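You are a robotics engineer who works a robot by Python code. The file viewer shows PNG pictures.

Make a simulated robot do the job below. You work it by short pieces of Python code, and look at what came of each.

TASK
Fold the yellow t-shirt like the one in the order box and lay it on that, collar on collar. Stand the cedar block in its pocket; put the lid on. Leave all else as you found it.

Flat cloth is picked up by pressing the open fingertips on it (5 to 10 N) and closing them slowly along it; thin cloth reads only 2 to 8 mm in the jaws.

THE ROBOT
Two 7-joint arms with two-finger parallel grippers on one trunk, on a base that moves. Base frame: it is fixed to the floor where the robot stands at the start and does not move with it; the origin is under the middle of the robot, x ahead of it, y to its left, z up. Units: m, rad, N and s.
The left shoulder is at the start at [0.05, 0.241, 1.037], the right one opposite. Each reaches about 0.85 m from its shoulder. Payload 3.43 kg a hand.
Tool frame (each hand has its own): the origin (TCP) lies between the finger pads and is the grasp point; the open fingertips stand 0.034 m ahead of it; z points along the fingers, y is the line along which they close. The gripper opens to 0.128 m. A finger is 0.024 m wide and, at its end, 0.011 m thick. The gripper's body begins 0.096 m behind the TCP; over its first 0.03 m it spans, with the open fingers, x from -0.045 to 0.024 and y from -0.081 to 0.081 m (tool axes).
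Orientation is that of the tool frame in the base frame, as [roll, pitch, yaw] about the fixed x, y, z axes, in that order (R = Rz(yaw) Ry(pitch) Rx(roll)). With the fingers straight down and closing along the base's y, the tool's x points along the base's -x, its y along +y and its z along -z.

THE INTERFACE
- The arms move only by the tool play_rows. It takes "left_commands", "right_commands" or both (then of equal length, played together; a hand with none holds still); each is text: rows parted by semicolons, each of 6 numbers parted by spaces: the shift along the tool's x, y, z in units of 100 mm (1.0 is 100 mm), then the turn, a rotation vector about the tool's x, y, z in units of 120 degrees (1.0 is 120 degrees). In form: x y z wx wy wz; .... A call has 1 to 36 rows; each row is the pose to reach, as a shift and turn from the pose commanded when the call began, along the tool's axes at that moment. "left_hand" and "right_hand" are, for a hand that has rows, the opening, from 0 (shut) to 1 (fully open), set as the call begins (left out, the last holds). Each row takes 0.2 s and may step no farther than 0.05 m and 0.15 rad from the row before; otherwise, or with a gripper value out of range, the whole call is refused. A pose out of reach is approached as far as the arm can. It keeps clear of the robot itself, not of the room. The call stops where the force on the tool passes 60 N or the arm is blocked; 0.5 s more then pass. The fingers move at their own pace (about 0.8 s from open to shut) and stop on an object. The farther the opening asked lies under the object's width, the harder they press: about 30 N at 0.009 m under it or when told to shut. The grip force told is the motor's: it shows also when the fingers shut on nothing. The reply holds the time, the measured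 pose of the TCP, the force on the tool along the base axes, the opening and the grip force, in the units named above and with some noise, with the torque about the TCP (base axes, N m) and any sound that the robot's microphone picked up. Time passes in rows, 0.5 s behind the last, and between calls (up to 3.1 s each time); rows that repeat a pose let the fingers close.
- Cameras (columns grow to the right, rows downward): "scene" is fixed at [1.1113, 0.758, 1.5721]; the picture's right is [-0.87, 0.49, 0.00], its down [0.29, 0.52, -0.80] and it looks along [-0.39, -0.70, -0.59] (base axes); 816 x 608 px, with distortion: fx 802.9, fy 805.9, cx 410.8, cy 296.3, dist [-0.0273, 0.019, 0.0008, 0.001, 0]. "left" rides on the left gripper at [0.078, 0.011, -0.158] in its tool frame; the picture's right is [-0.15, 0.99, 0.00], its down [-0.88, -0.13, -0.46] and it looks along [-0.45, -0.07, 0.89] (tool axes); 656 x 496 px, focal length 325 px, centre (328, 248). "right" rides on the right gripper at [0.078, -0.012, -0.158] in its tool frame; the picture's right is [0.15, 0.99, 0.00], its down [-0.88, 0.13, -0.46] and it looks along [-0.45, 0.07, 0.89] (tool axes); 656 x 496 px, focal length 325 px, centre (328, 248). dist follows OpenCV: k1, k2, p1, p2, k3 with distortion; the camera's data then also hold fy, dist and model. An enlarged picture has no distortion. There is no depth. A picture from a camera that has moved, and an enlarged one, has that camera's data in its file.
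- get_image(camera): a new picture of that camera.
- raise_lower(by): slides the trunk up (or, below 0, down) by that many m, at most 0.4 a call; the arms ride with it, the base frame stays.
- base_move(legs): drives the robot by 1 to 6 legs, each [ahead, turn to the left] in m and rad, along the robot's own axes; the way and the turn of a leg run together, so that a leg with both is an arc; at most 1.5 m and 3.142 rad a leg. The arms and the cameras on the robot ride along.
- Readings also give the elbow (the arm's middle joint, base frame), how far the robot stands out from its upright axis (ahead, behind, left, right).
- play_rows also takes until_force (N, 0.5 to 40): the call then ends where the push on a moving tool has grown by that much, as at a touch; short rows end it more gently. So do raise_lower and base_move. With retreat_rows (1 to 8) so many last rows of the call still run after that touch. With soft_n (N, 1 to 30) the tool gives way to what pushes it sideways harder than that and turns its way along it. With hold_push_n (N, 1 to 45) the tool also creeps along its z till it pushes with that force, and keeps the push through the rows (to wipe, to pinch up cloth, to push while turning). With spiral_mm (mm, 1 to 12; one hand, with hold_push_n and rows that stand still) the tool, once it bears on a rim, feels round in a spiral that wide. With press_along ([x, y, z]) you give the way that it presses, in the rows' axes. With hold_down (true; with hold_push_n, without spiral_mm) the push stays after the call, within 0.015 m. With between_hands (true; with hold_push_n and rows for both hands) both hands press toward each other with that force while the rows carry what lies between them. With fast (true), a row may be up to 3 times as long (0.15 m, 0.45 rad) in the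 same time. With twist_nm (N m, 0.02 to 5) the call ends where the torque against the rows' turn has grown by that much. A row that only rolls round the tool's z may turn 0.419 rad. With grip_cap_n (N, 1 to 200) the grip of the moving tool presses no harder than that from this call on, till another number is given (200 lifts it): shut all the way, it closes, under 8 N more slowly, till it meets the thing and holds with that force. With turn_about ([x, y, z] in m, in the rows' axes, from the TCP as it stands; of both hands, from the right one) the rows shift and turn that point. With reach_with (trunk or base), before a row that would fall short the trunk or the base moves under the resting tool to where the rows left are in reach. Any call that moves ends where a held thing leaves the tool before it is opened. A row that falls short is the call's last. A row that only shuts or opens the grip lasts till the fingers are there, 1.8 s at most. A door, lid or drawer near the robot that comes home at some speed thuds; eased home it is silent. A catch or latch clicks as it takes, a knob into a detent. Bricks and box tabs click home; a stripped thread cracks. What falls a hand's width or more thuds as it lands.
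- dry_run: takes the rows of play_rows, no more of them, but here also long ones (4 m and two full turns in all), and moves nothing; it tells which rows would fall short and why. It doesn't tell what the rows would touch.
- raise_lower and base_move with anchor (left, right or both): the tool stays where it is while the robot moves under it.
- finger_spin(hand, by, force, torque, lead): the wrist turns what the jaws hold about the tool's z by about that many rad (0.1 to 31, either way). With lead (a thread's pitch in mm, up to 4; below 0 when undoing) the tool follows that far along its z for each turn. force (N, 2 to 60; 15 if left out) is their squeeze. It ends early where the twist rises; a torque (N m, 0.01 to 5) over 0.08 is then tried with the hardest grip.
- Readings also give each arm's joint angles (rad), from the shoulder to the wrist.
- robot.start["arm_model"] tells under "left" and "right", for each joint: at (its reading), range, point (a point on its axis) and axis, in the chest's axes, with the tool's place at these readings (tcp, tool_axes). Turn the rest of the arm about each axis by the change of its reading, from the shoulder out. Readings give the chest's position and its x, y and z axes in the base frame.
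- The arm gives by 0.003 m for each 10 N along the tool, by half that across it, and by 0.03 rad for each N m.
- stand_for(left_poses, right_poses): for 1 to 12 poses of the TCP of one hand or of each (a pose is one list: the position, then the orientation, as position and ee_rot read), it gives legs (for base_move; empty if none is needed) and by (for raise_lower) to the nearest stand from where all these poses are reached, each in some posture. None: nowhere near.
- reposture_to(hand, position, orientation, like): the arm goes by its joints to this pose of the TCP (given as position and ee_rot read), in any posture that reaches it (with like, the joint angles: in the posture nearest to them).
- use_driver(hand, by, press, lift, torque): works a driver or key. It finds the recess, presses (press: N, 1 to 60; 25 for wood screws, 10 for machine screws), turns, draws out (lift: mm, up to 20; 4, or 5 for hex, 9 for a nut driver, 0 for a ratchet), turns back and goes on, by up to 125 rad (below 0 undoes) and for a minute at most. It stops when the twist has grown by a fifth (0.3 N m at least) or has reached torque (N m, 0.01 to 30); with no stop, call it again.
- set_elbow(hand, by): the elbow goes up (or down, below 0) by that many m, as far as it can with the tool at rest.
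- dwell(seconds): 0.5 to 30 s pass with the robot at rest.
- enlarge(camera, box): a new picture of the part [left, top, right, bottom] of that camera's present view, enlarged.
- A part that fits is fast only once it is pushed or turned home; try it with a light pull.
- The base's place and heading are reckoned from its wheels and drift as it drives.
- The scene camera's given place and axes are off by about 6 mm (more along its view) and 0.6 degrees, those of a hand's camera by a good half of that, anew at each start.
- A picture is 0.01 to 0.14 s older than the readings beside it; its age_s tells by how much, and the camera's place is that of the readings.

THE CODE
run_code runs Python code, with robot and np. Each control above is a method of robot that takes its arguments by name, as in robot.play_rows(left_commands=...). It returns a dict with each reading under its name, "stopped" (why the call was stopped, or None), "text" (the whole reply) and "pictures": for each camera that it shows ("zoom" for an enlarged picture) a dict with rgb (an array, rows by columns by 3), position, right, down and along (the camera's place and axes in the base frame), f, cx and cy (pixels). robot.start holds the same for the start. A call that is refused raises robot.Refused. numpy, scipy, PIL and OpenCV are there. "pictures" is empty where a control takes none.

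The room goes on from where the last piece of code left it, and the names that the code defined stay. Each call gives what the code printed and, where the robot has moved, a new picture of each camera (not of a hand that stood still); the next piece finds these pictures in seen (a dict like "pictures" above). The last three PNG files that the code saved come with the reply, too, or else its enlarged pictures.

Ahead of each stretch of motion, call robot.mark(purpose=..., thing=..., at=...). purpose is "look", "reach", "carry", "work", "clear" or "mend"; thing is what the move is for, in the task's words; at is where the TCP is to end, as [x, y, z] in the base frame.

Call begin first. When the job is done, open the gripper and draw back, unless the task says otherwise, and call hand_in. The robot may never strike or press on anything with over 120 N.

Request:
begin()

```text
The code runs in /workdir/runs/start0.
time_s: 0.0
left_position: [0.4194, 0.1349, 1.0153]
left_ee_rot: [3.142, 0.0, 3.142]
left_contact_force: [0.0, 0.0, 0.0]
left_wrist_torque: [0.0, 0.0, 0.0]
left_grip_width: 0.1281
left_grip_force: 0.0
left_joint angles: [1.847, 0.536, -1.234, 1.665, -1.262, 2.011, -1.901]
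left_elbow: [0.314, 0.383, 1.118]
right_position: [0.3385, -0.156, 1.0143]
right_ee_rot: [3.14, 0.0, 3.142]
right_contact_force: [0.0, 0.0, 0.0]
right_wrist_torque: [0.0, 0.0, 0.0]
right_grip_width: 0.1281
right_grip_force: 0.0
right_joint angles: [1.847, 0.674, -1.14, 1.977, -1.093, 2.011, -1.681]
right_elbow: [0.292, -0.42, 1.114]
trunk travel left (down, up): [-0.208, 0.193]
robot x, y, heading: [0.0012, 0.0018, -0.006]
stands out: [0.46, 0.28, 0.45, 0.49]
chest position: [-0.0, 0.0001, 1.0367]
chest axes: [[1.0, 0.0, 0.0], [0.0, 1.0, 0.0], [0.0, 0.0, 1.0]]
at 0 s; pictures: scene, right, left
```

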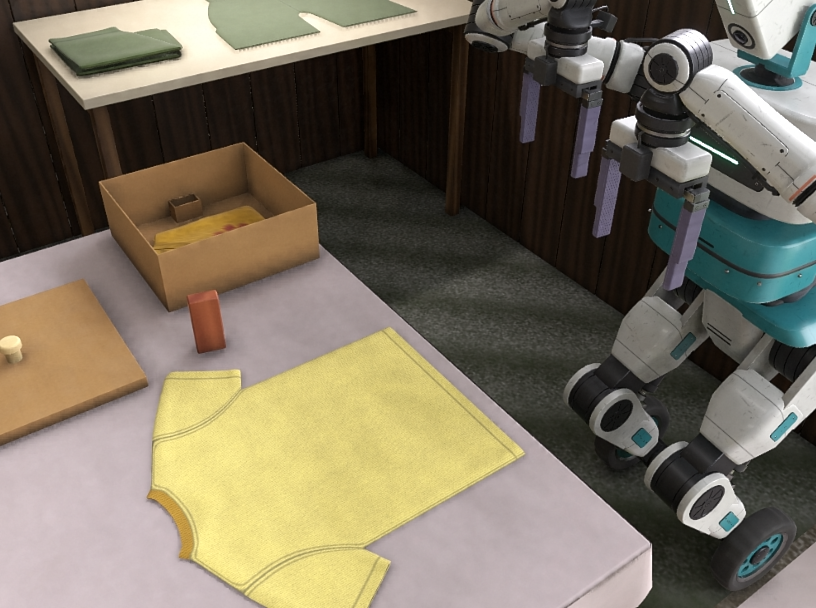

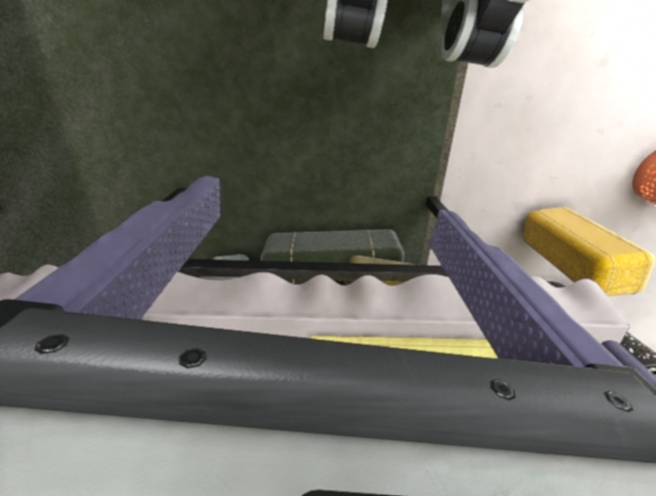

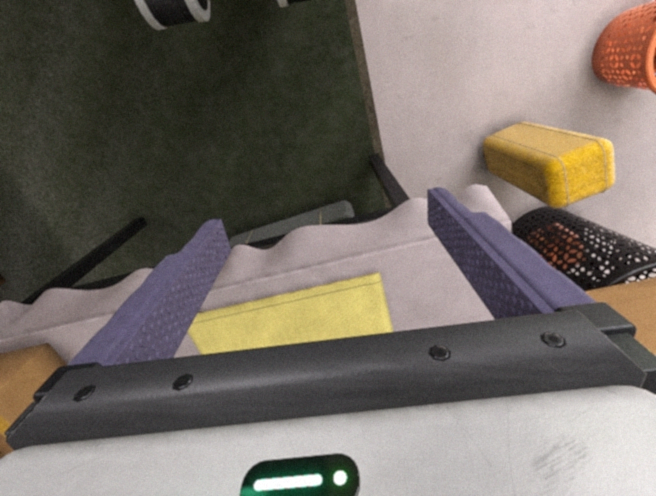

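```python
import os, json
print(robot.start.keys())
for k,v in robot.start['pictures'].items():
    print(k, {a:(b if a!='rgb' else b.shape) for a,b in v.items()})
print(robot.start['arm_model'])
from PIL import Image
S0=robot.start['pictures']['scene']
r=robot.enlarge(camera='scene', box=[90,130,330,310])
zb=r['pictures']['zoom']
print({a:(b if a!='rgb' else b.shape) for a,b in zb.items()})
r=robot.enlarge(camera='scene', box=[140,180,276,282])
zb2=r['pictures']['zoom']
r=robot.enlarge(camera='scene', box=[0,260,260,455])
zl=r['pictures']['zoom']
```

```text
dict_keys(['stopped', 'text', 'time_s', 'left_position', 'left_ee_rot', 'left_contact_force', 'left_wrist_torque', 'left_grip_width', 'left_grip_force', 'left_joint angles', 'left_elbow', 'right_position', 'right_ee_rot', 'right_contact_force', 'right_wrist_torque', 'right_grip_width', 'right_grip_force', 'right_joint angles', 'right_elbow', 'trunk travel left (down, up)', 'robot x, y, heading', 'stands out', 'chest position', 'chest axes', 'pictures', 'arm_model'])
scene {'position': array([1.1113, 0.758 , 1.5721]), 'right': array([-0.8729,  0.4878,  0.    ]), 'down': array([ 0.2902,  0.5192, -0.8039]), 'along': array([-0.3921, -0.7017, -0.5948]), 'f': 802.9, 'cx': 410.8, 'cy': 296.3, 'fy': 805.9, 'dist': array([-0.0273,  0.019 ,  0.0008,  0.001 ,  0.    ]), 'model': 'radial', 'age_s': 0.112, 'rgb': (608, 816, 3)}
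right {'position': array([ 0.2607, -0.1672,  1.1715]), 'right': array([-0.1461,  0.9892,  0.0018]), 'down': array([0.8805, 0.1293, 0.4561]), 'along': array([ 0.4509,  0.0683, -0.89  ]), 'f': 325.3, 'cx': 328.0, 'cy': 248.0, 'age_s': 0.092, 'rgb': (496, 656, 3)}
left {'position': array([0.3415, 0.1457, 1.1736]), 'right': array([ 1.467e-01,  9.892e-01, -2.000e-04]), 'down': array([ 0.8807, -0.1305,  0.4554]), 'along': array([ 0.4505, -0.067 , -0.8902]), 'f': 325.3, 'cx': 328.0, 'cy': 248.0, 'age_s': 0.085, 'rgb': (496, 656, 3)}
{'left': {'at': [1.84603, 0.53512, -1.23325, 1.66452, -1.26187, 2.01044, -1.90084], 'range': [[-1.15192, 2.96706], [-0.40143, 2.56563], [-2.56563, 2.56563], [0.03491, 2.51327], [-2.86234, 2.86234], [-2.00713, 2.00713], [-3.00197, 3.00197]], 'point': [[0.05, 0.1767, 0.0], [0.05, 0.2411, 0.0], [0.127, 0.2886, 0.0217], [0.3141, 0.383, 0.0815], [0.3595, 0.3095, 0.1278], [0.4194, 0.1349, 0.2146], [0.4194, 0.1349, 0.1596]], 'axis': [[0.0, -1.0, 0.0], [-0.2718, 0.0, 0.9624], [-0.8278, -0.51, -0.2338], [0.419, -0.2849, -0.8621], [-0.2939, 0.8558, -0.4256], [0.9458, 0.3247, -0.0003], [0.0003, 0.0001, 1.0]], 'slides': [False, False, False, False, False, False, False], 'tcp': [0.4194, 0.1349, -0.0214], 'tool_axes': [[-1.0, -0.0006, 0.0003], [-0.0006, 1.0, -0.0001], [-0.0003, -0.0001, -1.0]]}, 'right': {'at': [1.84638, 0.67335, -1.13883, 1.97781, -1.09293, 2.01027, -1.68005], 'range': [[-1.15192, 2.96706], [-0.40143, 2.56563], [-2.56563, 2.56563], [0.03491, 2.51327], [-2.86234, 2.86234], [-2.00713, 2.00713], [-3.00197, 3.00197]], 'point': [[0.05, -0.1768, 0.0], [0.05, -0.2412, 0.0], [0.12, -0.2991, 0.0198], [0.2918, -0.4203, 0.0771], [0.3185, -0.3398, 0.1264], [0.3384, -0.1564, 0.2136], [0.3385, -0.1563, 0.1586]], 'axis': [[0.0, -1.0, 0.0], [0.2721, 0.0, -0.9623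], [0.7523, -0.6236, 0.2128], [-0.4983, -0.3273, 0.8029], [0.098, 0.8988, 0.4272], [-0.9941, 0.1084, 0.0], [0.0003, 0.002, -1.0]], 'slides': [False, False, False, False, False, False, False], 'tcp': [0.3385, -0.156, -0.0224], 'tool_axes': [[-1.0, -0.0007, -0.0003], [-0.0007, 1.0, 0.002], [0.0003, 0.002, -1.0]]}}
{'position': array([1.1113, 0.758 , 1.5721]), 'right': array([-0.8729,  0.4878,  0.    ]), 'down': array([ 0.2902,  0.5192, -0.8039]), 'along': array([-0.3921, -0.7017, -0.5948]), 'f': 2695.5, 'cx': 1085.6, 'cy': 559.8, 'age_s': 0.112, 'rgb': (606, 816, 3)}
at 0 s; pictures: 002_zoom.png, 003_zoom.png, 004_zoom.png
```

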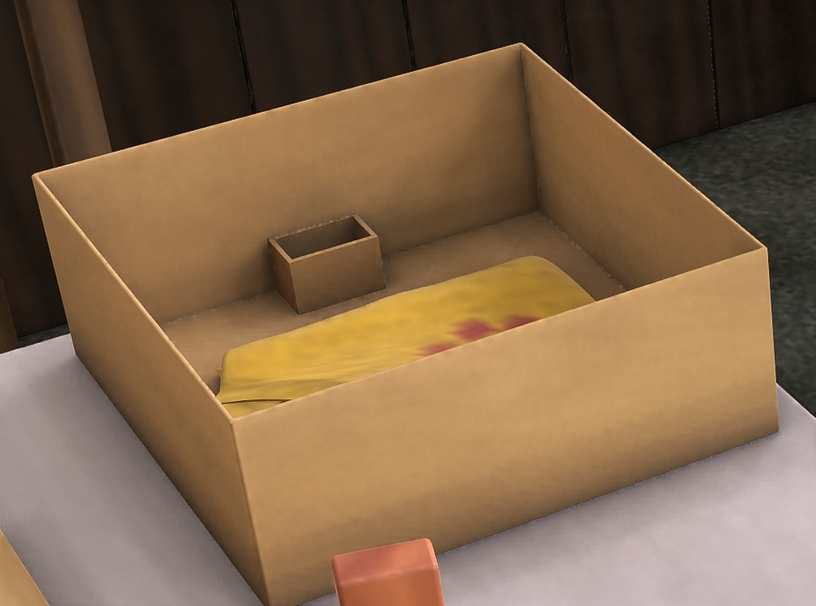

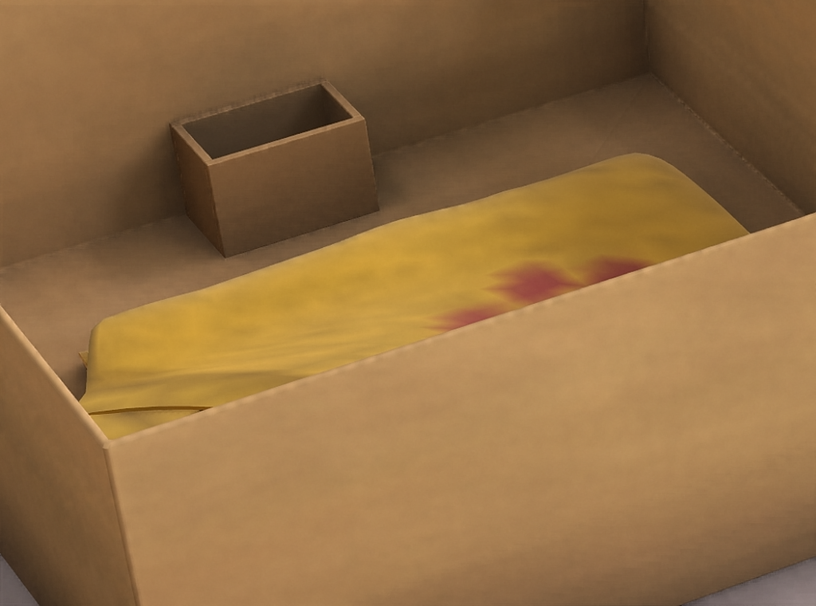

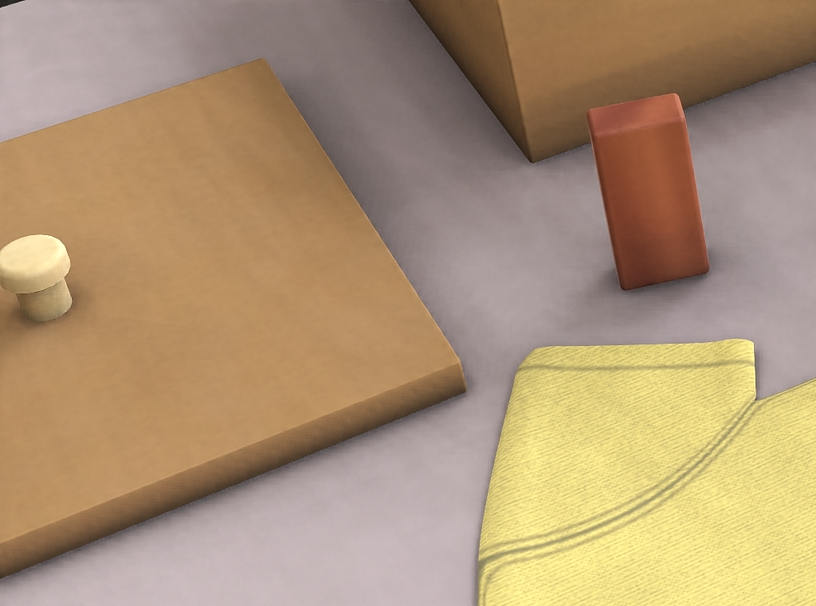

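```python
import cv2
from scipy.spatial.transform import Rotation as Rot
np.set_printoptions(precision=4, suppress=True, linewidth=150)
def ray(c,u,v):
    f=c['f']; fy=c.get('fy',f)
    if 'dist' in c and c['dist'] is not None:
        K=np.array([[f,0,c['cx']],[0,fy,c['cy']],[0,0,1.]])
        x,y=cv2.undistortPoints(np.array([[[u,v]]],float),K,np.array(c['dist'],float))[0,0]
    else:
        x=(u-c['cx'])/f; y=(v-c['cy'])/fy
    d=x*np.array(c['right'])+y*np.array(c['down'])+np.array(c['along'])
    return np.array(c['position'],float), d/np.linalg.norm(d)
def onz(c,u,v,z):
    o,d=ray(c,u,v); return o+d*(z-o[2])/d[2]
def proj(c,P):
    P=np.atleast_2d(P)-np.array(c['position'])
    X=np.stack([P@c['right'],P@c['down'],P@c['along']],1)
    f=c['f']; fy=c.get('fy',f)
    K=np.array([[f,0,c['cx']],[0,fy,c['cy']],[0,0,1.]])
    D=np.array(c['dist'],float) if 'dist' in c else np.zeros(5)
    return cv2.projectPoints(X.astype(float),np.zeros(3),np.zeros(3),K,D)[0][:,0]
def tri(*obs):
    A=np.zeros((3,3)); b=np.zeros(3); rs=[]
    for c,u,v in obs:
        o,d=ray(c,u,v); M=np.eye(3)-np.outer(d,d); A+=M; b+=M@o; rs.append((o,M))
    p=np.linalg.solve(A,b)
    return p,[round(float(np.linalg.norm(M@(p-o))),4) for o,M in rs]
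L0=robot.start['pictures']['left']; R0=robot.start['pictures']['right']
print(tri((S0,524,454),(L0,380,273)))
print(tri((S0,389,327),(R0,309,337)))
def ortho(c,z,x0,x1,y0,y1,res=0.001,grid=0.05,name=None):
    # top view: up = +x, left = +y
    xs=np.arange(x1,x0,-res); ys=np.arange(y1,y0,-res)
    X,Y=np.meshgrid(xs,ys,indexing='ij')
    P=np.stack([X.ravel(),Y.ravel(),np.full(X.size,z)],1)
    Q=P-np.array(c['position']); a=Q@c['along']
    x=(Q@c['right'])/a; y=(Q@c['down'])/a
    if 'dist' in c:
        k1,k2,p1,p2,k3=c['dist']; r2=x*x+y*y; s=1+k1*r2+k2*r2*r2+k3*r2**3
        x,y=x*s+2*p1*x*y+p2*(r2+2*x*x), y*s+p1*(r2+2*y*y)+2*p2*x*y
    u=(c['f']*x+c['cx']); v=(c.get('fy',c['f'])*y+c['cy'])
    u[a<=0]=-1
    im=cv2.remap(np.ascontiguousarray(c['rgb']),u.reshape(X.shape).astype(np.float32),v.reshape(X.shape).astype(np.float32),cv2.INTER_CUBIC)
    im=np.ascontiguousarray(im)
    if grid:
        ov=im.copy()
        for gx in np.arange(np.ceil(x0/grid)*grid,x1,grid):
            r=int(round((x1-gx)/res)); cv2.line(ov,(0,r),(im.shape[1],r),(0,120,255),1); cv2.putText(im,'%.2f'%gx,(2,r-2),0,0.4,(255,0,0),1);cv2.putText(ov,'%.2f'%gx,(2,r-2),0,0.4,(255,0,0),1)
        for gy in np.arange(np.ceil(y0/grid)*grid,y1,grid):
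            q=int(round((y1-gy)/res)); cv2.line(ov,(q,0),(q,im.shape[0]),(0,120,255),1); cv2.putText(im,'%.2f'%gy,(q+2,12),0,0.4,(255,0,0),1);cv2.putText(ov,'%.2f'%gy,(q+2,12),0,0.4,(255,0,0),1)
        im=cv2.addWeighted(im,0.65,ov,0.35,0)
    if name: Image.fromarray(im).save(name)
    return im
```

```text
(array([0.6106, 0.1828, 0.7526]), [0.0036, 0.0036])
(array([ 0.6441, -0.1446,  0.7562]), [0.0035, 0.0035])
at 0 s; pictures: none, as the robot has not moved
```

```python
ZB=0.753
im=ortho(S0,ZB,0.5,1.35,-0.85,0.5,res=0.0012,name='o1.png')
pts={'hemL':(524,454),'hemR':(389,327),'pitR':(242,390),'slvR_low':(240.5,369.5),'slvR_top':(168,373),'shR':(152,441),'neckR':(148,496),'neckL':(182,559),'shL':(245,594),'pitL':(364,548),'slvL_low':(391,561),'bedL':(651,543),'bedR':(319,244)}
for k,p in pts.items(): print(k,onz(S0,*p,ZB))
print('box bottom', onz(zb,778,431,ZB), onz(zb,76,355,ZB), onz(zl,533,162,ZB))
for z in [0.85,0.86,0.87,0.88]:
    print(z,[onz(zb,*p,z) for p in [(767,247),(33,175),(233,420),(521,43)]])
```

```text
hemL [0.6121 0.1795 0.753 ]
hemR [ 0.6433 -0.1524  0.753 ]
pitR [ 0.9038 -0.1273  0.753 ]
slvR_low [ 0.8903 -0.1718  0.753 ]
slvR_top [ 0.9898 -0.2181  0.753 ]
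shR [ 1.0479 -0.0904  0.753 ]
neckR [1.0775 0.0026 0.753 ]
neckL [1.0664 0.1169 0.753 ]
shL [1.0165 0.198  0.753 ]
pitL [0.8692 0.2085 0.753 ]
slvL_low [0.8493 0.2405 0.753 ]
bedL [0.5615 0.3726 0.753 ]
bedR [ 0.6417 -0.4365  0.753 ]
box bottom [ 0.6603 -0.3935  0.753 ] [ 0.9775 -0.6598  0.753 ] [ 0.946  -0.3671  0.753 ]
0.85 [array([ 0.6468, -0.4221,  0.85  ]), array([ 0.9719, -0.6956,  0.85  ]), array([ 0.9402, -0.3947,  0.85  ]), array([ 0.6772, -0.7224,  0.85  ])]
0.86 [array([ 0.6532, -0.4058,  0.86  ]), array([ 0.9738, -0.6754,  0.86  ]), array([ 0.9426, -0.3787,  0.86  ]), array([ 0.6832, -0.7019,  0.86  ])]
0.87 [array([ 0.6597, -0.3894,  0.87  ]), array([ 0.9758, -0.6553,  0.87  ]), array([ 0.945 , -0.3628,  0.87  ]), array([ 0.6892, -0.6814,  0.87  ])]
0.88 [array([ 0.6661, -0.3731,  0.88  ]), array([ 0.9777, -0.6352,  0.88  ]), array([ 0.9473, -0.3468,  0.88  ]), array([ 0.6953, -0.6609,  0.88  ])]
at 0 s; pictures: o1.png
```

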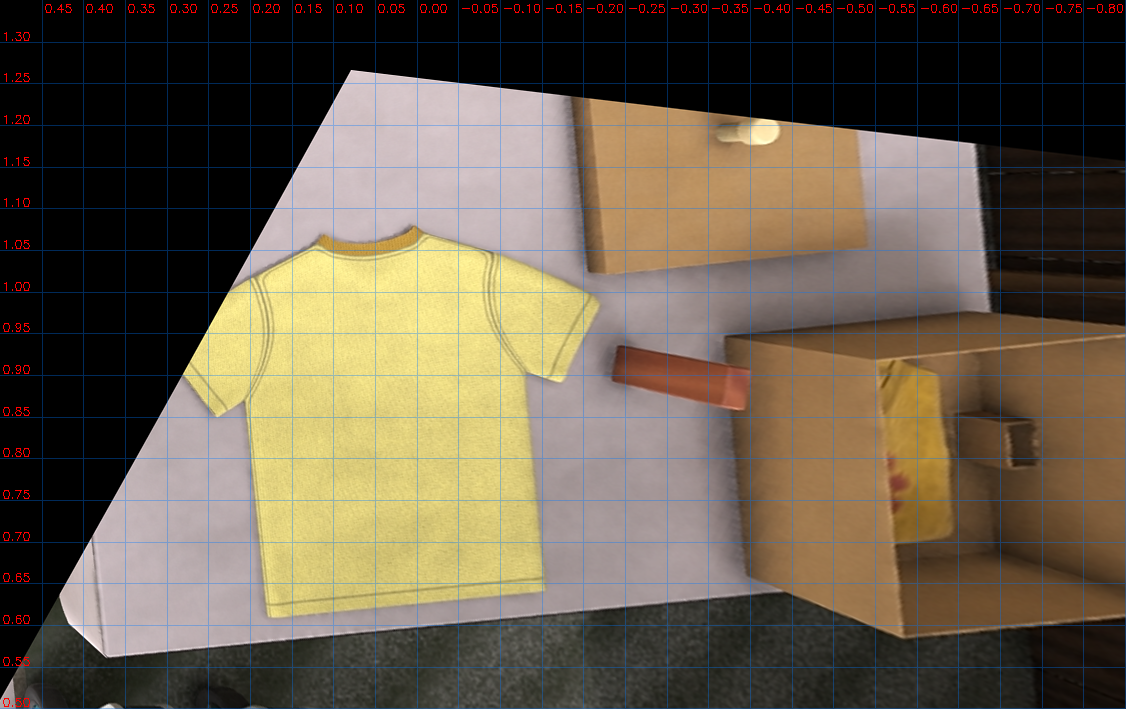

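```python
r=robot.enlarge(camera='scene', box=[145,215,215,267])
r=robot.enlarge(camera='scene', box=[456,200,816,608])
r=robot.enlarge(camera='scene', box=[120,440,340,604])
for x in [0.9,1.0,1.05,1.1]:
    print(x, robot.stand_for(left_poses=[[x,0.15,0.787,np.pi,0,np.pi]], right_poses=[[x,-0.05,0.787,np.pi,0,np.pi]]))
print(robot.stand_for(right_poses=[[1.18,-0.33,0.80,np.pi,0,np.pi]]))
```

```text
0.9 {'stopped': None, 'text': 'legs: [[0.375, 0.0]]\nby: 0.0', 'legs': [[0.375, 0.0]], 'by': 0.0, 'pictures': {}}
1.0 {'stopped': None, 'text': 'legs: None\nby: None', 'legs': None, 'by': None, 'pictures': {}}
1.05 {'stopped': None, 'text': 'legs: None\nby: None', 'legs': None, 'by': None, 'pictures': {}}
1.1 {'stopped': None, 'text': 'legs: None\nby: None', 'legs': None, 'by': None, 'pictures': {}}
{'stopped': None, 'text': 'legs: [[0.0, -0.785], [0.5303, 0.0], [0.0, 2.356]]\nby: 0.0', 'legs': [[0.0, -0.785], [0.5303, 0.0], [0.0, 2.356]], 'by': 0.0, 'pictures': {}}
at 0 s; pictures: scene, 005_zoom.png, 006_zoom.png, 007_zoom.png
```

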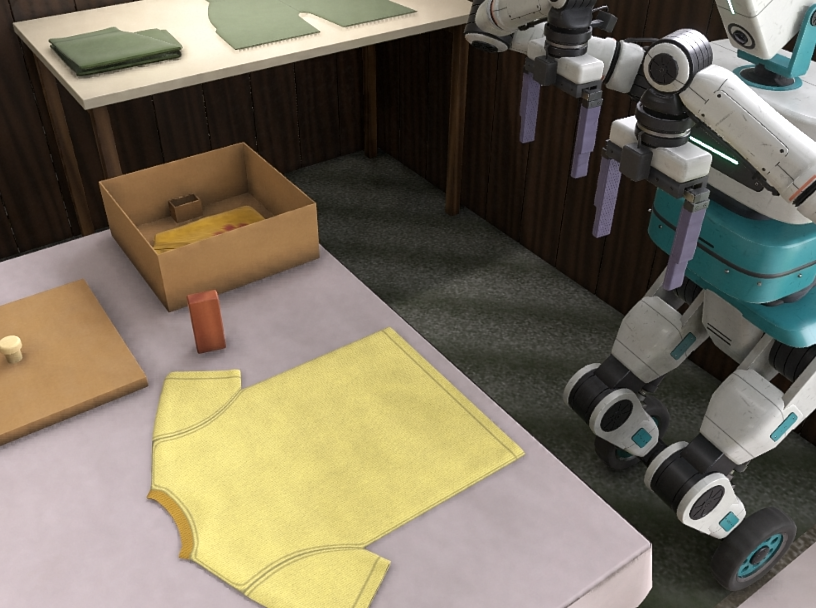

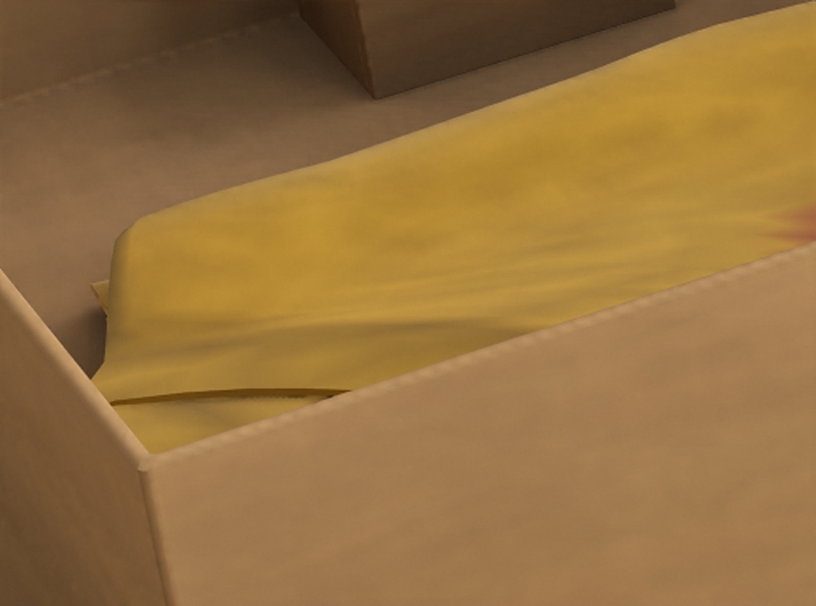

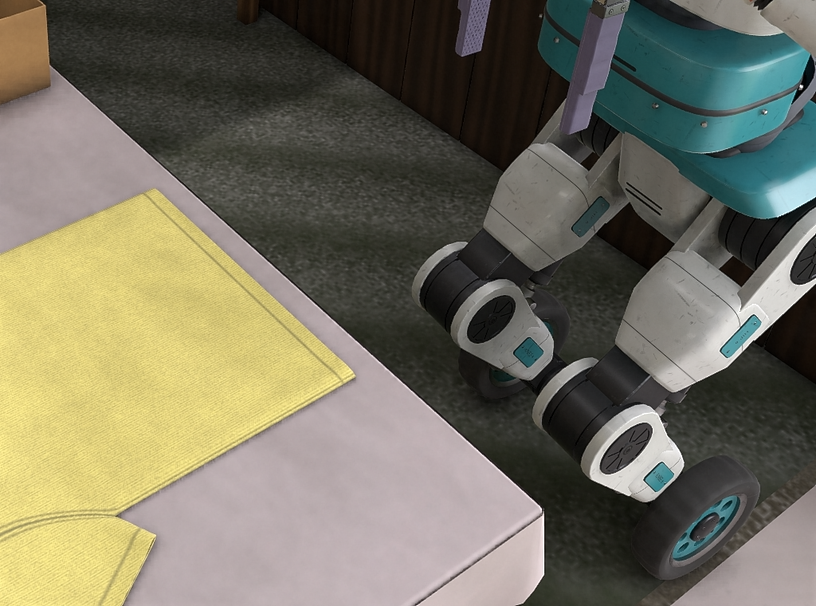

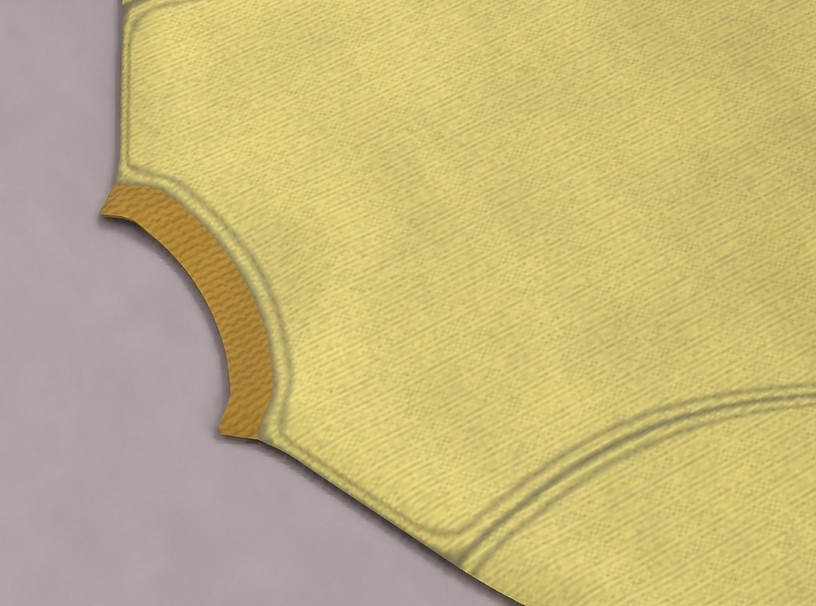

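```python
from scipy.optimize import least_squares
AM=robot.start['arm_model']
def fk(h,q,full=False):
    m=AM[h]; R=np.eye(3); t=np.zeros(3); pts=[]
    for i in range(7):
        a=np.array(m['axis'][i]); a=a/np.linalg.norm(a); p=np.array(m['point'][i])
        pts.append(R@p+t)
        Ri=Rot.from_rotvec(a*(q[i]-m['at'][i])).as_matrix()
        t=R@(p-Ri@p)+t; R=R@Ri
    P=R@np.array(m['tcp'])+t; Rt=R@np.array(m['tool_axes']).T
    return (P,Rt,pts) if full else (P,Rt)
def Rz(a): return Rot.from_euler('z',a).as_matrix()
def Ry(a): return Rot.from_euler('y',a).as_matrix()
def Rx(a): return Rot.from_euler('x',a).as_matrix()
def ik(h,P,R,stand,q0=None):
    x,y,hd,zc=stand
    Pc=Rz(-hd)@(np.array(P)-[x,y,zc]); Rc=Rz(-hd)@R
    rg=np.array(AM[h]['range']); q0=np.array(AM[h]['at']) if q0 is None else np.array(q0)
    q0=np.clip(q0,rg[:,0]+0.021,rg[:,1]-0.021)
    def res(q):
        p,r=fk(h,q); return np.r_[(p-Pc),0.2*Rot.from_matrix(r@Rc.T).as_rotvec(),0.002*(q-q0)]
    s=least_squares(res,q0,bounds=(rg[:,0]+0.02,rg[:,1]-0.02))
    return s.x,np.linalg.norm(s.fun[:6])
TH=0.098
RT=Rz(TH)
def W(u,v,z): return RT@np.array([u,v,z],float)
def T(p): return RT.T@np.array(p,float)
DOWN=np.diag([-1.,1,-1])
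for k,p in pts.items(): print(k,T(onz(S0,*p,ZB)))
print('box',[T(onz(zb,*p,0.868)) for p in [(767,247),(33,175),(233,420),(521,43)]])
print('knees',tri((S0,600,395),(R0,355,12)),tri((S0,685,480),(R0,485,25)))
for x in [0.8,0.85,0.92,0.94,0.96,0.98]:
    print(x, robot.stand_for(left_poses=[[x,0.15,0.787,np.pi,0,np.pi]], right_poses=[[x,-0.05,0.787,np.pi,0,np.pi]])['text'].replace('\n',' '))
for x in [0.85,0.9,0.95,1.0,1.05,1.1]:
    print('R',x, robot.stand_for(right_poses=[[x,-0.2,0.787,np.pi,0,np.pi],[0.7,-0.1,0.787,np.pi,0,np.pi]],left_poses=[[0.7,0.2,0.787,np.pi,0,np.pi]])['text'].replace('\n',' '))
print(np.linalg.norm(np.array(AM['left']['point'][3])-AM['left']['point'][1]),np.linalg.norm(np.array(AM['left']['point'][5])-AM['left']['point'][3]))
Image.fromarray(cv2.resize(L0['rgb'],None,fx=1.6,fy=1.6,interpolation=cv2.INTER_CUBIC)).save('l0.png')
Image.fromarray(cv2.resize(R0['rgb'],None,fx=1.6,fy=1.6,interpolation=cv2.INTER_CUBIC)).save('r0.png')
```

```text
hemL [0.6268 0.1188 0.753 ]
hemR [ 0.6253 -0.2147  0.753 ]
pitR [ 0.887  -0.2151  0.753 ]
slvR_low [ 0.8692 -0.2581  0.753 ]
slvR_top [ 0.9638 -0.3139  0.753 ]
shR [ 1.034  -0.1925  0.753 ]
neckR [ 1.0726 -0.1029  0.753 ]
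neckL [1.0727 0.012  0.753 ]
shL [1.031  0.0976 0.753 ]
pitL [0.8854 0.1225 0.753 ]
slvL_low [0.8687 0.1563 0.753 ]
bedL [0.5953 0.3159 0.753 ]
bedR [ 0.5959 -0.4972  0.753 ]
box [array([ 0.6168, -0.4552,  0.868 ]), array([ 0.9062, -0.7516,  0.868 ]), array([ 0.9041, -0.4566,  0.868 ]), array([ 0.6177, -0.7495,  0.868 ])]
knees (array([ 0.138 , -0.1359,  0.3815]), [0.0084, 0.0084]) (array([0.1287, 0.1238, 0.373 ]), [0.0194, 0.0194])
0.8 legs: [[0.3, 0.0]] by: 0.0
0.85 legs: [[0.375, 0.0]] by: 0.0
0.92 legs: [[0.375, 0.0]] by: 0.0
0.94 legs: [[0.375, 0.0]] by: 0.0
0.96 legs: [[0.375, 0.0]] by: 0.0
0.98 legs: None by: None
R 0.85 legs: [[0.375, 0.0]] by: 0.0
R 0.9 legs: [[0.375, 0.0]] by: 0.0
R 0.95 legs: [[0.375, 0.0], [0.0, 0.262]] by: 0.0
R 1.0 legs: [[0.0, -0.38], [0.4039, 0.0], [0.0, 0.904]] by: 0.0
R 1.05 legs: [[0.0, -0.38], [0.4039, 0.0], [0.0, 0.904]] by: 0.0
R 1.1 legs: [[0.0, -0.38], [0.4039, 0.0], [0.0, 0.904]] by: 0.0
0.31068741525848775 0.3005949267702301
at 0 s; pictures: scene, l0.png, r0.png
```

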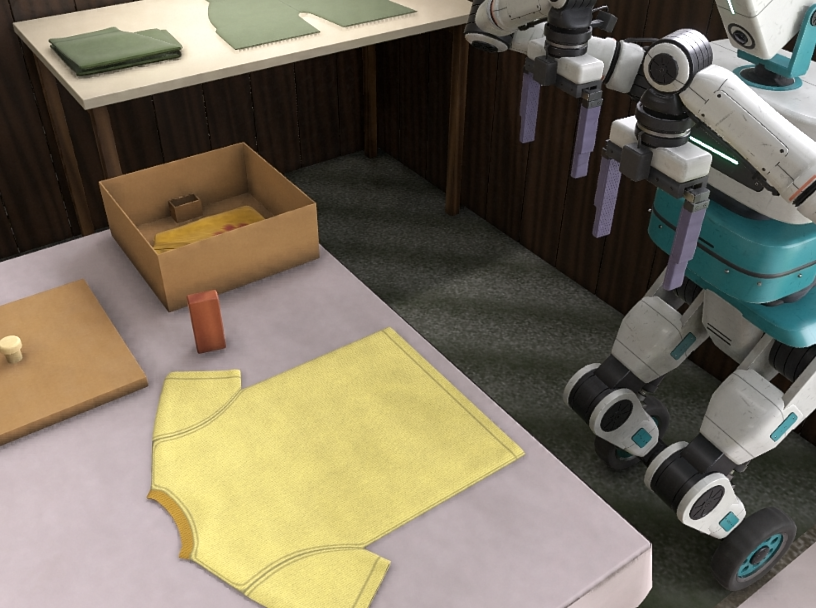

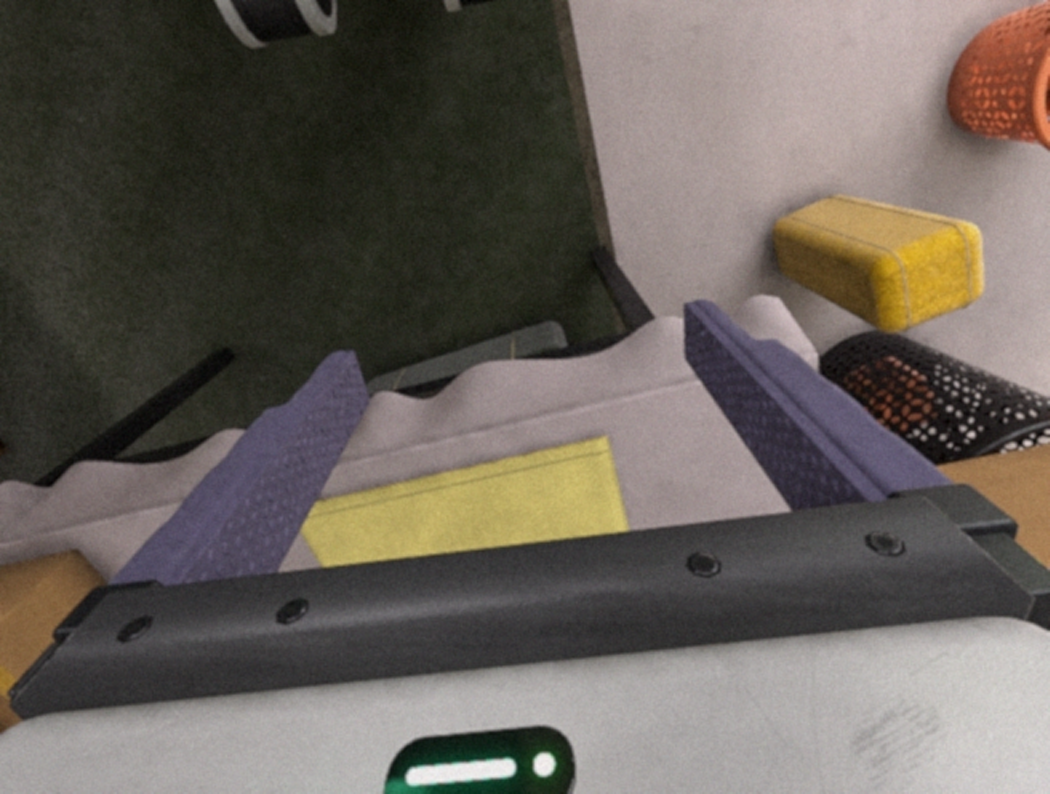

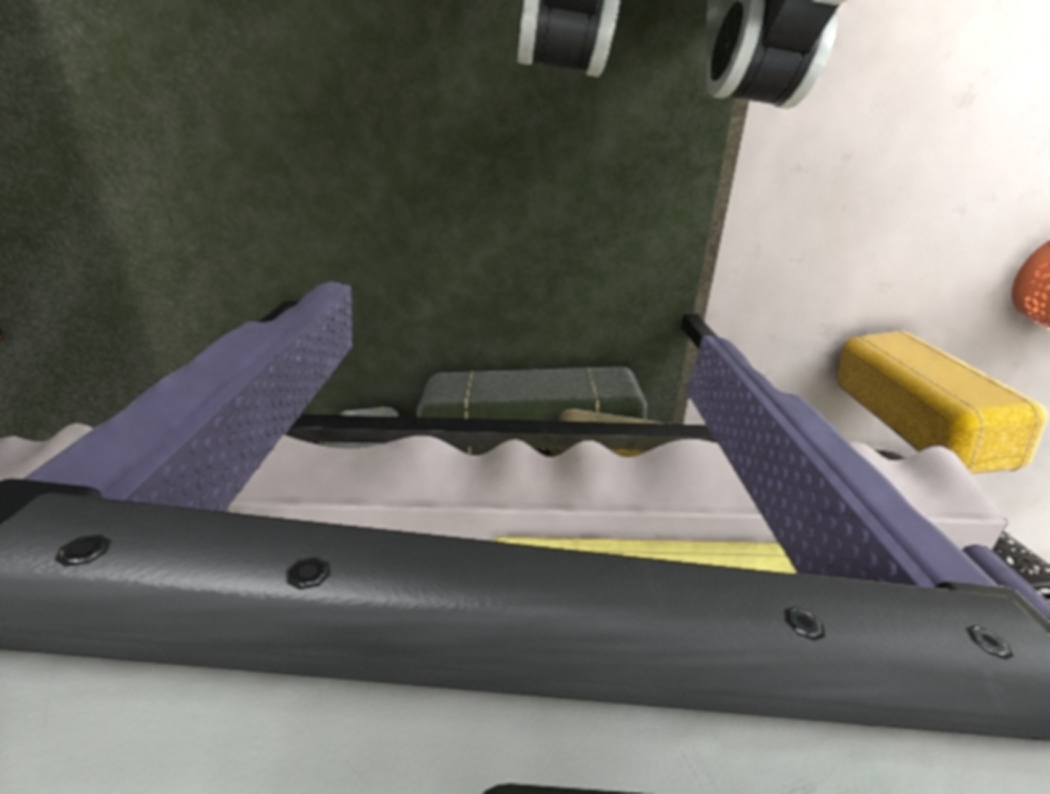

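```python
def show(r):
    for k in ['stopped','time_s','left_position','left_ee_rot','left_contact_force','left_grip_width','left_grip_force','right_position','right_ee_rot','right_contact_force','right_grip_width','right_grip_force','robot x, y, heading','chest position']:
        if k in r: print(k,r[k],end=' | ')
    print()
robot.mark(purpose='reach',thing='yellow t-shirt',at=[0.77,0.19,1.015])
r=robot.base_move(legs=[[0.365,0.104]])
print(r['text']); last=r
```

```text
time_s: 2.6
left_position: [0.7633, 0.2003, 1.0152]
left_ee_rot: [-3.142, 0.0, -3.03]
left_contact_force: [0.4, 0.5, -0.4]
left_wrist_torque: [0.03, 0.2, 0.03]
left_grip_width: 0.1281
left_grip_force: 0.0
left_joint angles: [1.847, 0.534, -1.234, 1.665, -1.262, 2.011, -1.901]
left_elbow: [0.631, 0.435, 1.118]
right_position: [0.7151, -0.0975, 1.0142]
right_ee_rot: [3.14, 0.0, -3.03]
right_contact_force: [-1.3, -1.0, -0.3]
right_wrist_torque: [0.18, -0.02, 0.11]
right_grip_width: 0.1281
right_grip_force: 0.0
right_joint angles: [1.847, 0.674, -1.138, 1.977, -1.093, 2.011, -1.681]
right_elbow: [0.698, -0.365, 1.114]
trunk travel left (down, up): [-0.208, 0.193]
robot x, y, heading: [0.3612, 0.0212, 0.113]
stands out: [0.46, 0.28, 0.45, 0.49]
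chest position: [0.3614, 0.02, 1.0367]
chest axes: [[0.9939, 0.1106, -0.0002], [-0.1106, 0.9939, 0.0], [0.0002, 0.0, 1.0]]
at 3 s; pictures: scene, right, left
```

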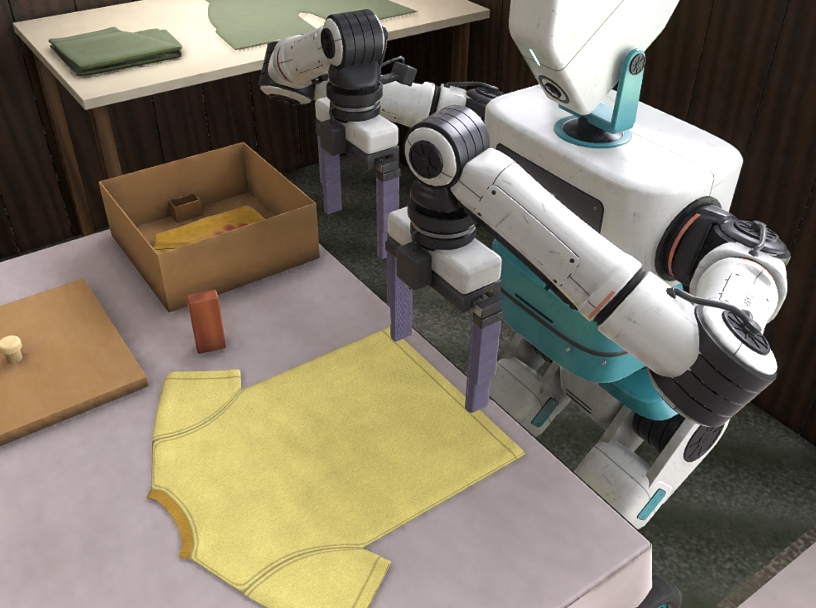

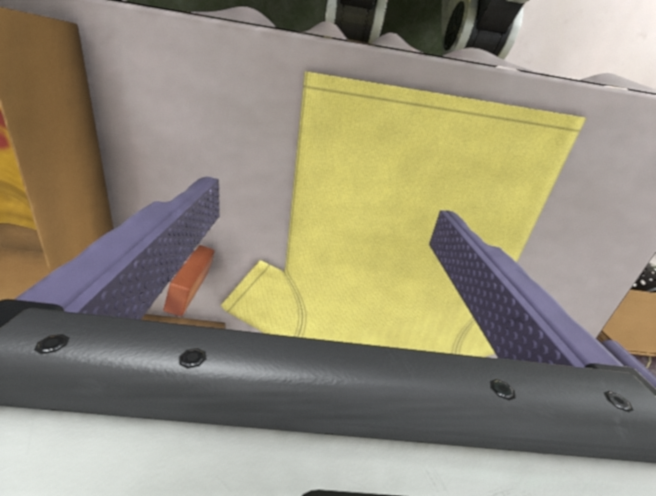

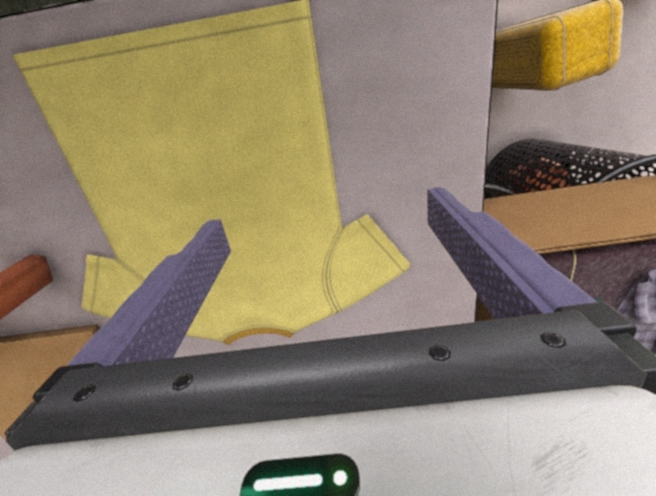

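```python
L1=seen['left']; R1=seen['right']; S1=seen['scene']
ob={'hemL':[(L1,308.5,-2),(R1,585.5,117)],'hemR':[(L1,14.5,53.5),(R1,305.5,71.5)],'slvR_low':[(L1,86,254),(R1,261.5,260)],'slvR_top':[(L1,81,312),(R1,220.5,305)],'slvL_low':[(L1,365.5,213)],'slvL_top':[(L1,410.5,265.5)],'pitL':[(L1,341,228)]}
for k,o in ob.items():
    print(k,[T(onz(c,u,v,ZB)) for c,u,v in o], T(onz(S0,*pts[k],ZB)) if k in pts else '', (T(tri(*o)[0]),tri(*o)[1]) if len(o)>1 else '')
# fingertips projected in the scene picture
def pose(r,h): return np.array(r[h+'_position'],float), Rot.from_euler('xyz',r[h+'_ee_rot']).as_matrix()
def overlay(c,r,name,box=None,sc=3):
    im=c['rgb'].copy(); x0,y0,x1,y1=box or (0,0,im.shape[1],im.shape[0])
    im=cv2.resize(im[y0:y1,x0:x1],None,fx=sc,fy=sc,interpolation=cv2.INTER_CUBIC)
    for h in ['left','right']:
        p,R=pose(r,h); w=r[h+'_grip_width']/2
        for s in (-1,1):
            q=[p+R@np.array([a,s*(w+b),0.034]) for a,b in [(-.012,0),(.012,0),(.012,.011),(-.012,.011)]]
            uv=(proj(c,q)-[x0,y0]+0.5)*sc-0.5
            cv2.polylines(im,[uv.round().astype(np.int32)],True,(255,0,0),1)
    Image.fromarray(im).save(name)
overlay(S1,last,'ov.png',(300,170,520,430),4)
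overlay(L1,last,'ovl.png',(180,150,480,300),3)
overlay(R1,last,'ovr.png',(180,150,480,300),3)
```

```text
hemL [array([0.6216, 0.1248, 0.753 ]), array([0.6128, 0.1325, 0.753 ])] [0.6268 0.1188 0.753 ] (array([0.6178, 0.1259, 0.7595]), [0.005, 0.005])
hemR [array([ 0.6269, -0.2074,  0.753 ]), array([ 0.6186, -0.2053,  0.753 ])] [ 0.6253 -0.2147  0.753 ] (array([ 0.6228, -0.2062,  0.7534]), [0.0043, 0.0043])
slvR_low [array([ 0.8767, -0.2473,  0.753 ]), array([ 0.8711, -0.238 ,  0.753 ])] [ 0.8692 -0.2581  0.753 ] (array([ 0.8699, -0.2376,  0.7613]), [0.0032, 0.0032])
slvR_top [array([ 0.9761, -0.3052,  0.753 ]), array([ 0.9633, -0.2967,  0.753 ])] [ 0.9638 -0.3139  0.753 ] (array([ 0.9678, -0.2977,  0.7559]), [0.0054, 0.0054])
slvL_low [array([0.8677, 0.1641, 0.753 ])] [0.8687 0.1563 0.753 ] 
slvL_top [array([0.96  , 0.2238, 0.753 ])]  
pitL [array([0.8855, 0.1281, 0.753 ])] [0.8854 0.1225 0.753 ]
at 3 s; pictures: ov.png, ovl.png, ovr.png
```

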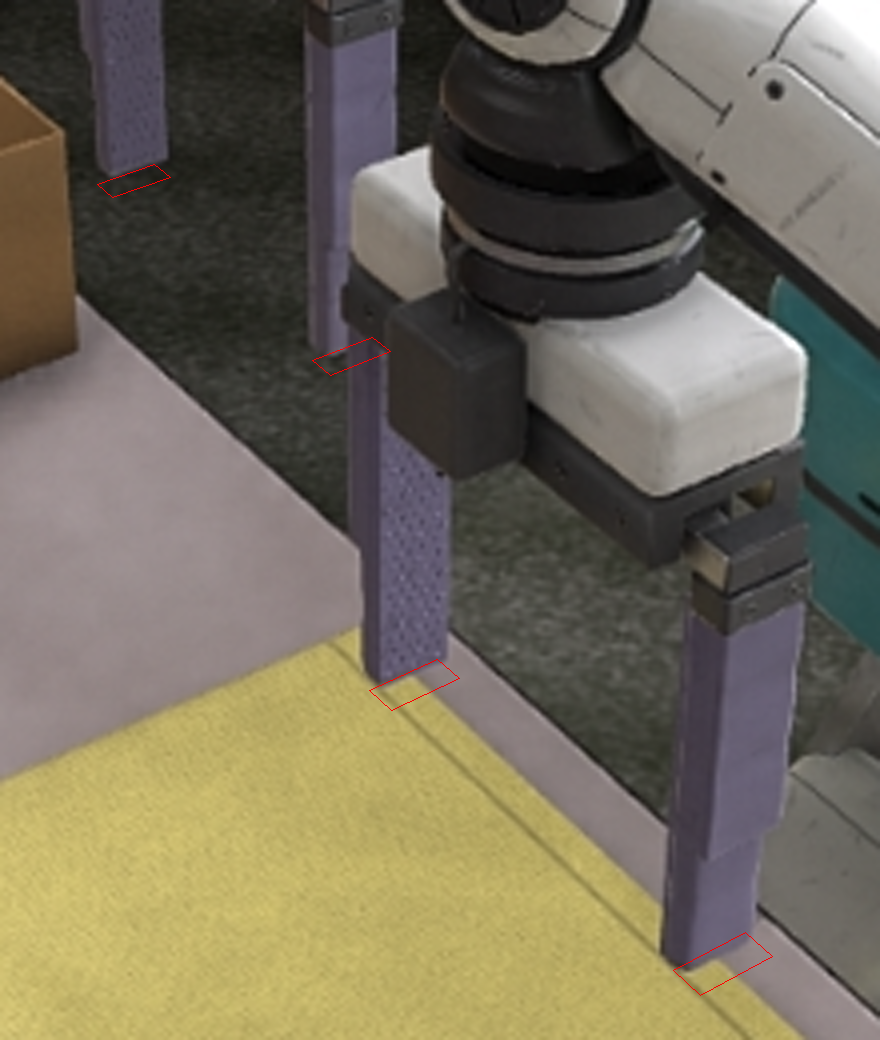

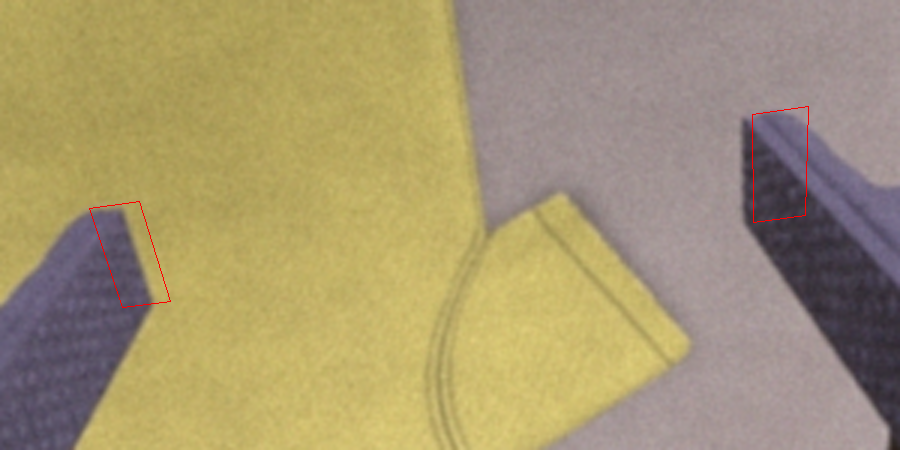

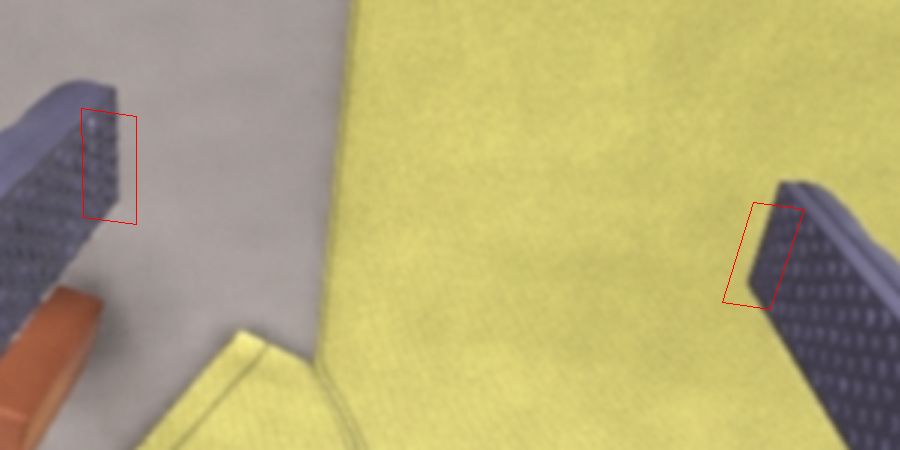

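```python
from scipy.spatial.transform import Slerp
from scipy.interpolate import CubicSpline, PchipInterpolator
CMD={h:pose(last,h) for h in ['left','right']}
def ori(yaw=0.,tilt=0.,roll=0.):
    # yaw about the vertical (from the table's u); tilt: fingers point ahead (about the closing axis); roll: fingers point to the left
    return RT@Rz(yaw)@Rx(roll)@Ry(-tilt)@DOWN
def rows_from(h,poses):
    p0,R0_=CMD[h]; out=[]
    for p,R in poses:
        d=R0_.T@(p-p0)/0.1; w=Rot.from_matrix(R0_.T@R).as_rotvec()/np.radians(120)
        out.append(' '.join('%.5f'%x for x in np.r_[d,w]))
    return '; '.join(out)
def curve(h,way):
    P=[CMD[h][0]]+[w[0] for w in way]; Rs=Rot.from_matrix([CMD[h][1]]+[w[1] for w in way])
    d=[max(np.linalg.norm(P[i+1]-P[i]),(Rs[i].inv()*Rs[i+1]).magnitude()/3,1e-5) for i in range(len(P)-1)]
    t=np.r_[0,np.cumsum(d)]; L=t[-1]; t=t/L
    f=PchipInterpolator(t,np.array(P)); sl=Slerp(t,Rs)
    return lambda s:(f(np.clip(s,0,1)),sl(np.clip(s,0,1)).as_matrix())
def ease(s,a=0.25):
    v=1/(1-a)
    return v*s*s/(2*a) if s<a else (1-v*(1-s)**2/(2*a) if s>1-a else v*(s-a/2))
def okstep(h,ps,mx,mr):
    q=[CMD[h]]+ps
    return all(np.linalg.norm(b[0]-a[0])<=mx and Rot.from_matrix(a[1].T@b[1]).magnitude()<=mr for a,b in zip(q,q[1:]))
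def plan(left=None,right=None,mx=0.046,mr=0.14,nmin=1,a=0.25):
    fs={h:(w if callable(w) else curve(h,w)) for h,w in [('left',left),('right',right)] if w is not None}
    for n in range(nmin,37):
        ps={h:[f(ease((i+1)/n,a)) for i in range(n)] for h,f in fs.items()}
        if all(okstep(h,p,mx,mr) for h,p in ps.items()): return ps
    raise ValueError('too long')
def dry(ps):
    r=robot.dry_run(**{h+'_commands':rows_from(h,p) for h,p in ps.items()}); print(r['text']); return r
def brief(r):
    print('t',r.get('time_s'),'stopped',r.get('stopped'))
    for h in ['left','right']:
        if h+'_position' in r:
            print('  ',h,'uvz',T(r[h+'_position']),'F',r[h+'_contact_force'],'w',r[h+'_grip_width'],'g',r[h+'_grip_force'],'err mm',(1000*T(np.array(r[h+'_position'])-CMD[h][0])).round(1))
def play(ps,lh=None,rh=None,sync=False,**kw):
    global last
    a={h+'_commands':rows_from(h,p) for h,p in ps.items()}
    if lh is not None: a['left_hand']=lh
    if rh is not None: a['right_hand']=rh
    r=robot.play_rows(**a,**kw); last=r
    for h,p in ps.items():
        CMD[h]=p[-1]
    brief(r)
    if r['stopped'] or sync:
        for h in ps: CMD[h]=pose(r,h)
    return r
ps=plan(left=[(W(0.68,-0.12,0.93),ori())],right=[(W(0.765,-0.555,1.015),ori())])
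dry(ps)
```

```text
right hand would fall short: row 11, 12 (row 11: joint 6, 7 at its end (1 is at the shoulder); short by 0.017 m and 0.0 rad; another posture of the arm reaches the last pose; with reach_with the robot looks for a place from which the rows are in reach)
at 3 s; pictures: scene
```

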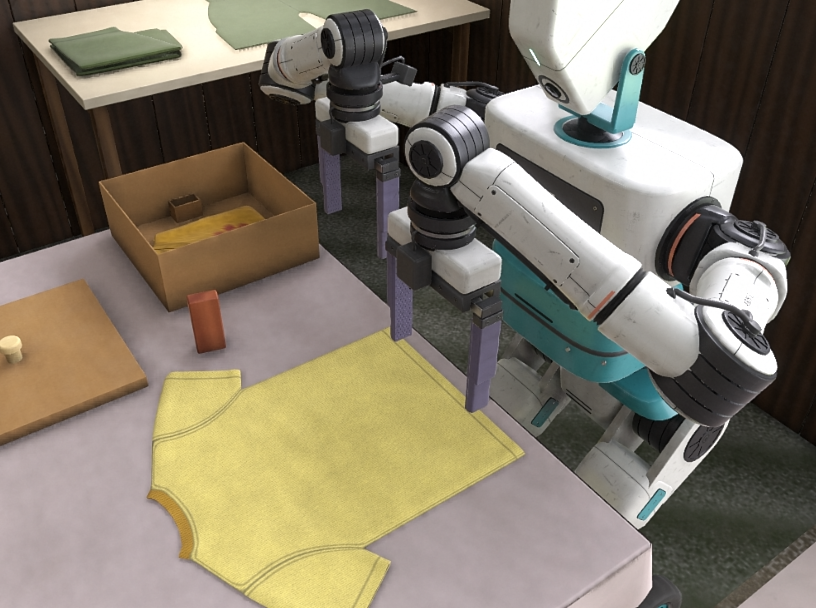

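```python
CAM={'left':(np.array([0.078,0.011,-0.158]),),'right':(np.array([0.078,-0.012,-0.158]),)}
def camtool(c,r,h):
    p,R=pose(r,h); return R.T@(c['position']-p), R.T@np.stack([c['right'],c['down'],c['along']],1)
CT={'left':camtool(L1,last,'left'),'right':camtool(R1,last,'right')}
def vcam(h,p,R):
    t,A=CT[h]; B=R@A
    return dict(position=p+R@t,right=B[:,0],down=B[:,1],along=B[:,2],f=325.3,cx=328.,cy=248.)
for yaw,tl,P in [(-0.4,0.0,(0.76,-0.56,1.01)),(-0.4,0.1,(0.76,-0.55,1.01)),(-0.3,0.05,(0.75,-0.55,1.0))]:
    R=ori(yaw,tl); p=W(*P); c=vcam('right',p,R)
    print(yaw,T(c['position']),proj(c,[W(u,v,0.775) for u,v in [(0.66,-0.48),(0.66,-0.66),(0.89,-0.48),(0.89,-0.66),(0.8,-0.72)]]).round().tolist())
    ps=plan(left=[(W(0.68,-0.12,0.93),ori())],right=[(p,R)]); dry(ps)
```

```text
-0.4 [ 0.6841 -0.5399  1.1672] [[379.0, 39.0], [215.0, 89.0], [410.0, 237.0], [282.0, 266.0], [216.0, 218.0]]
every row is in reach
-0.4 [ 0.67   -0.524   1.1587] [[376.0, 13.0], [204.0, 67.0], [406.0, 220.0], [278.0, 248.0], [210.0, 200.0]]
every row is in reach
-0.3 [ 0.665  -0.5353  1.1531] [[385.0, 45.0], [210.0, 76.0], [397.0, 246.0], [266.0, 263.0], [201.0, 209.0]]
every row is in reach
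at 3 s; pictures: scene
```

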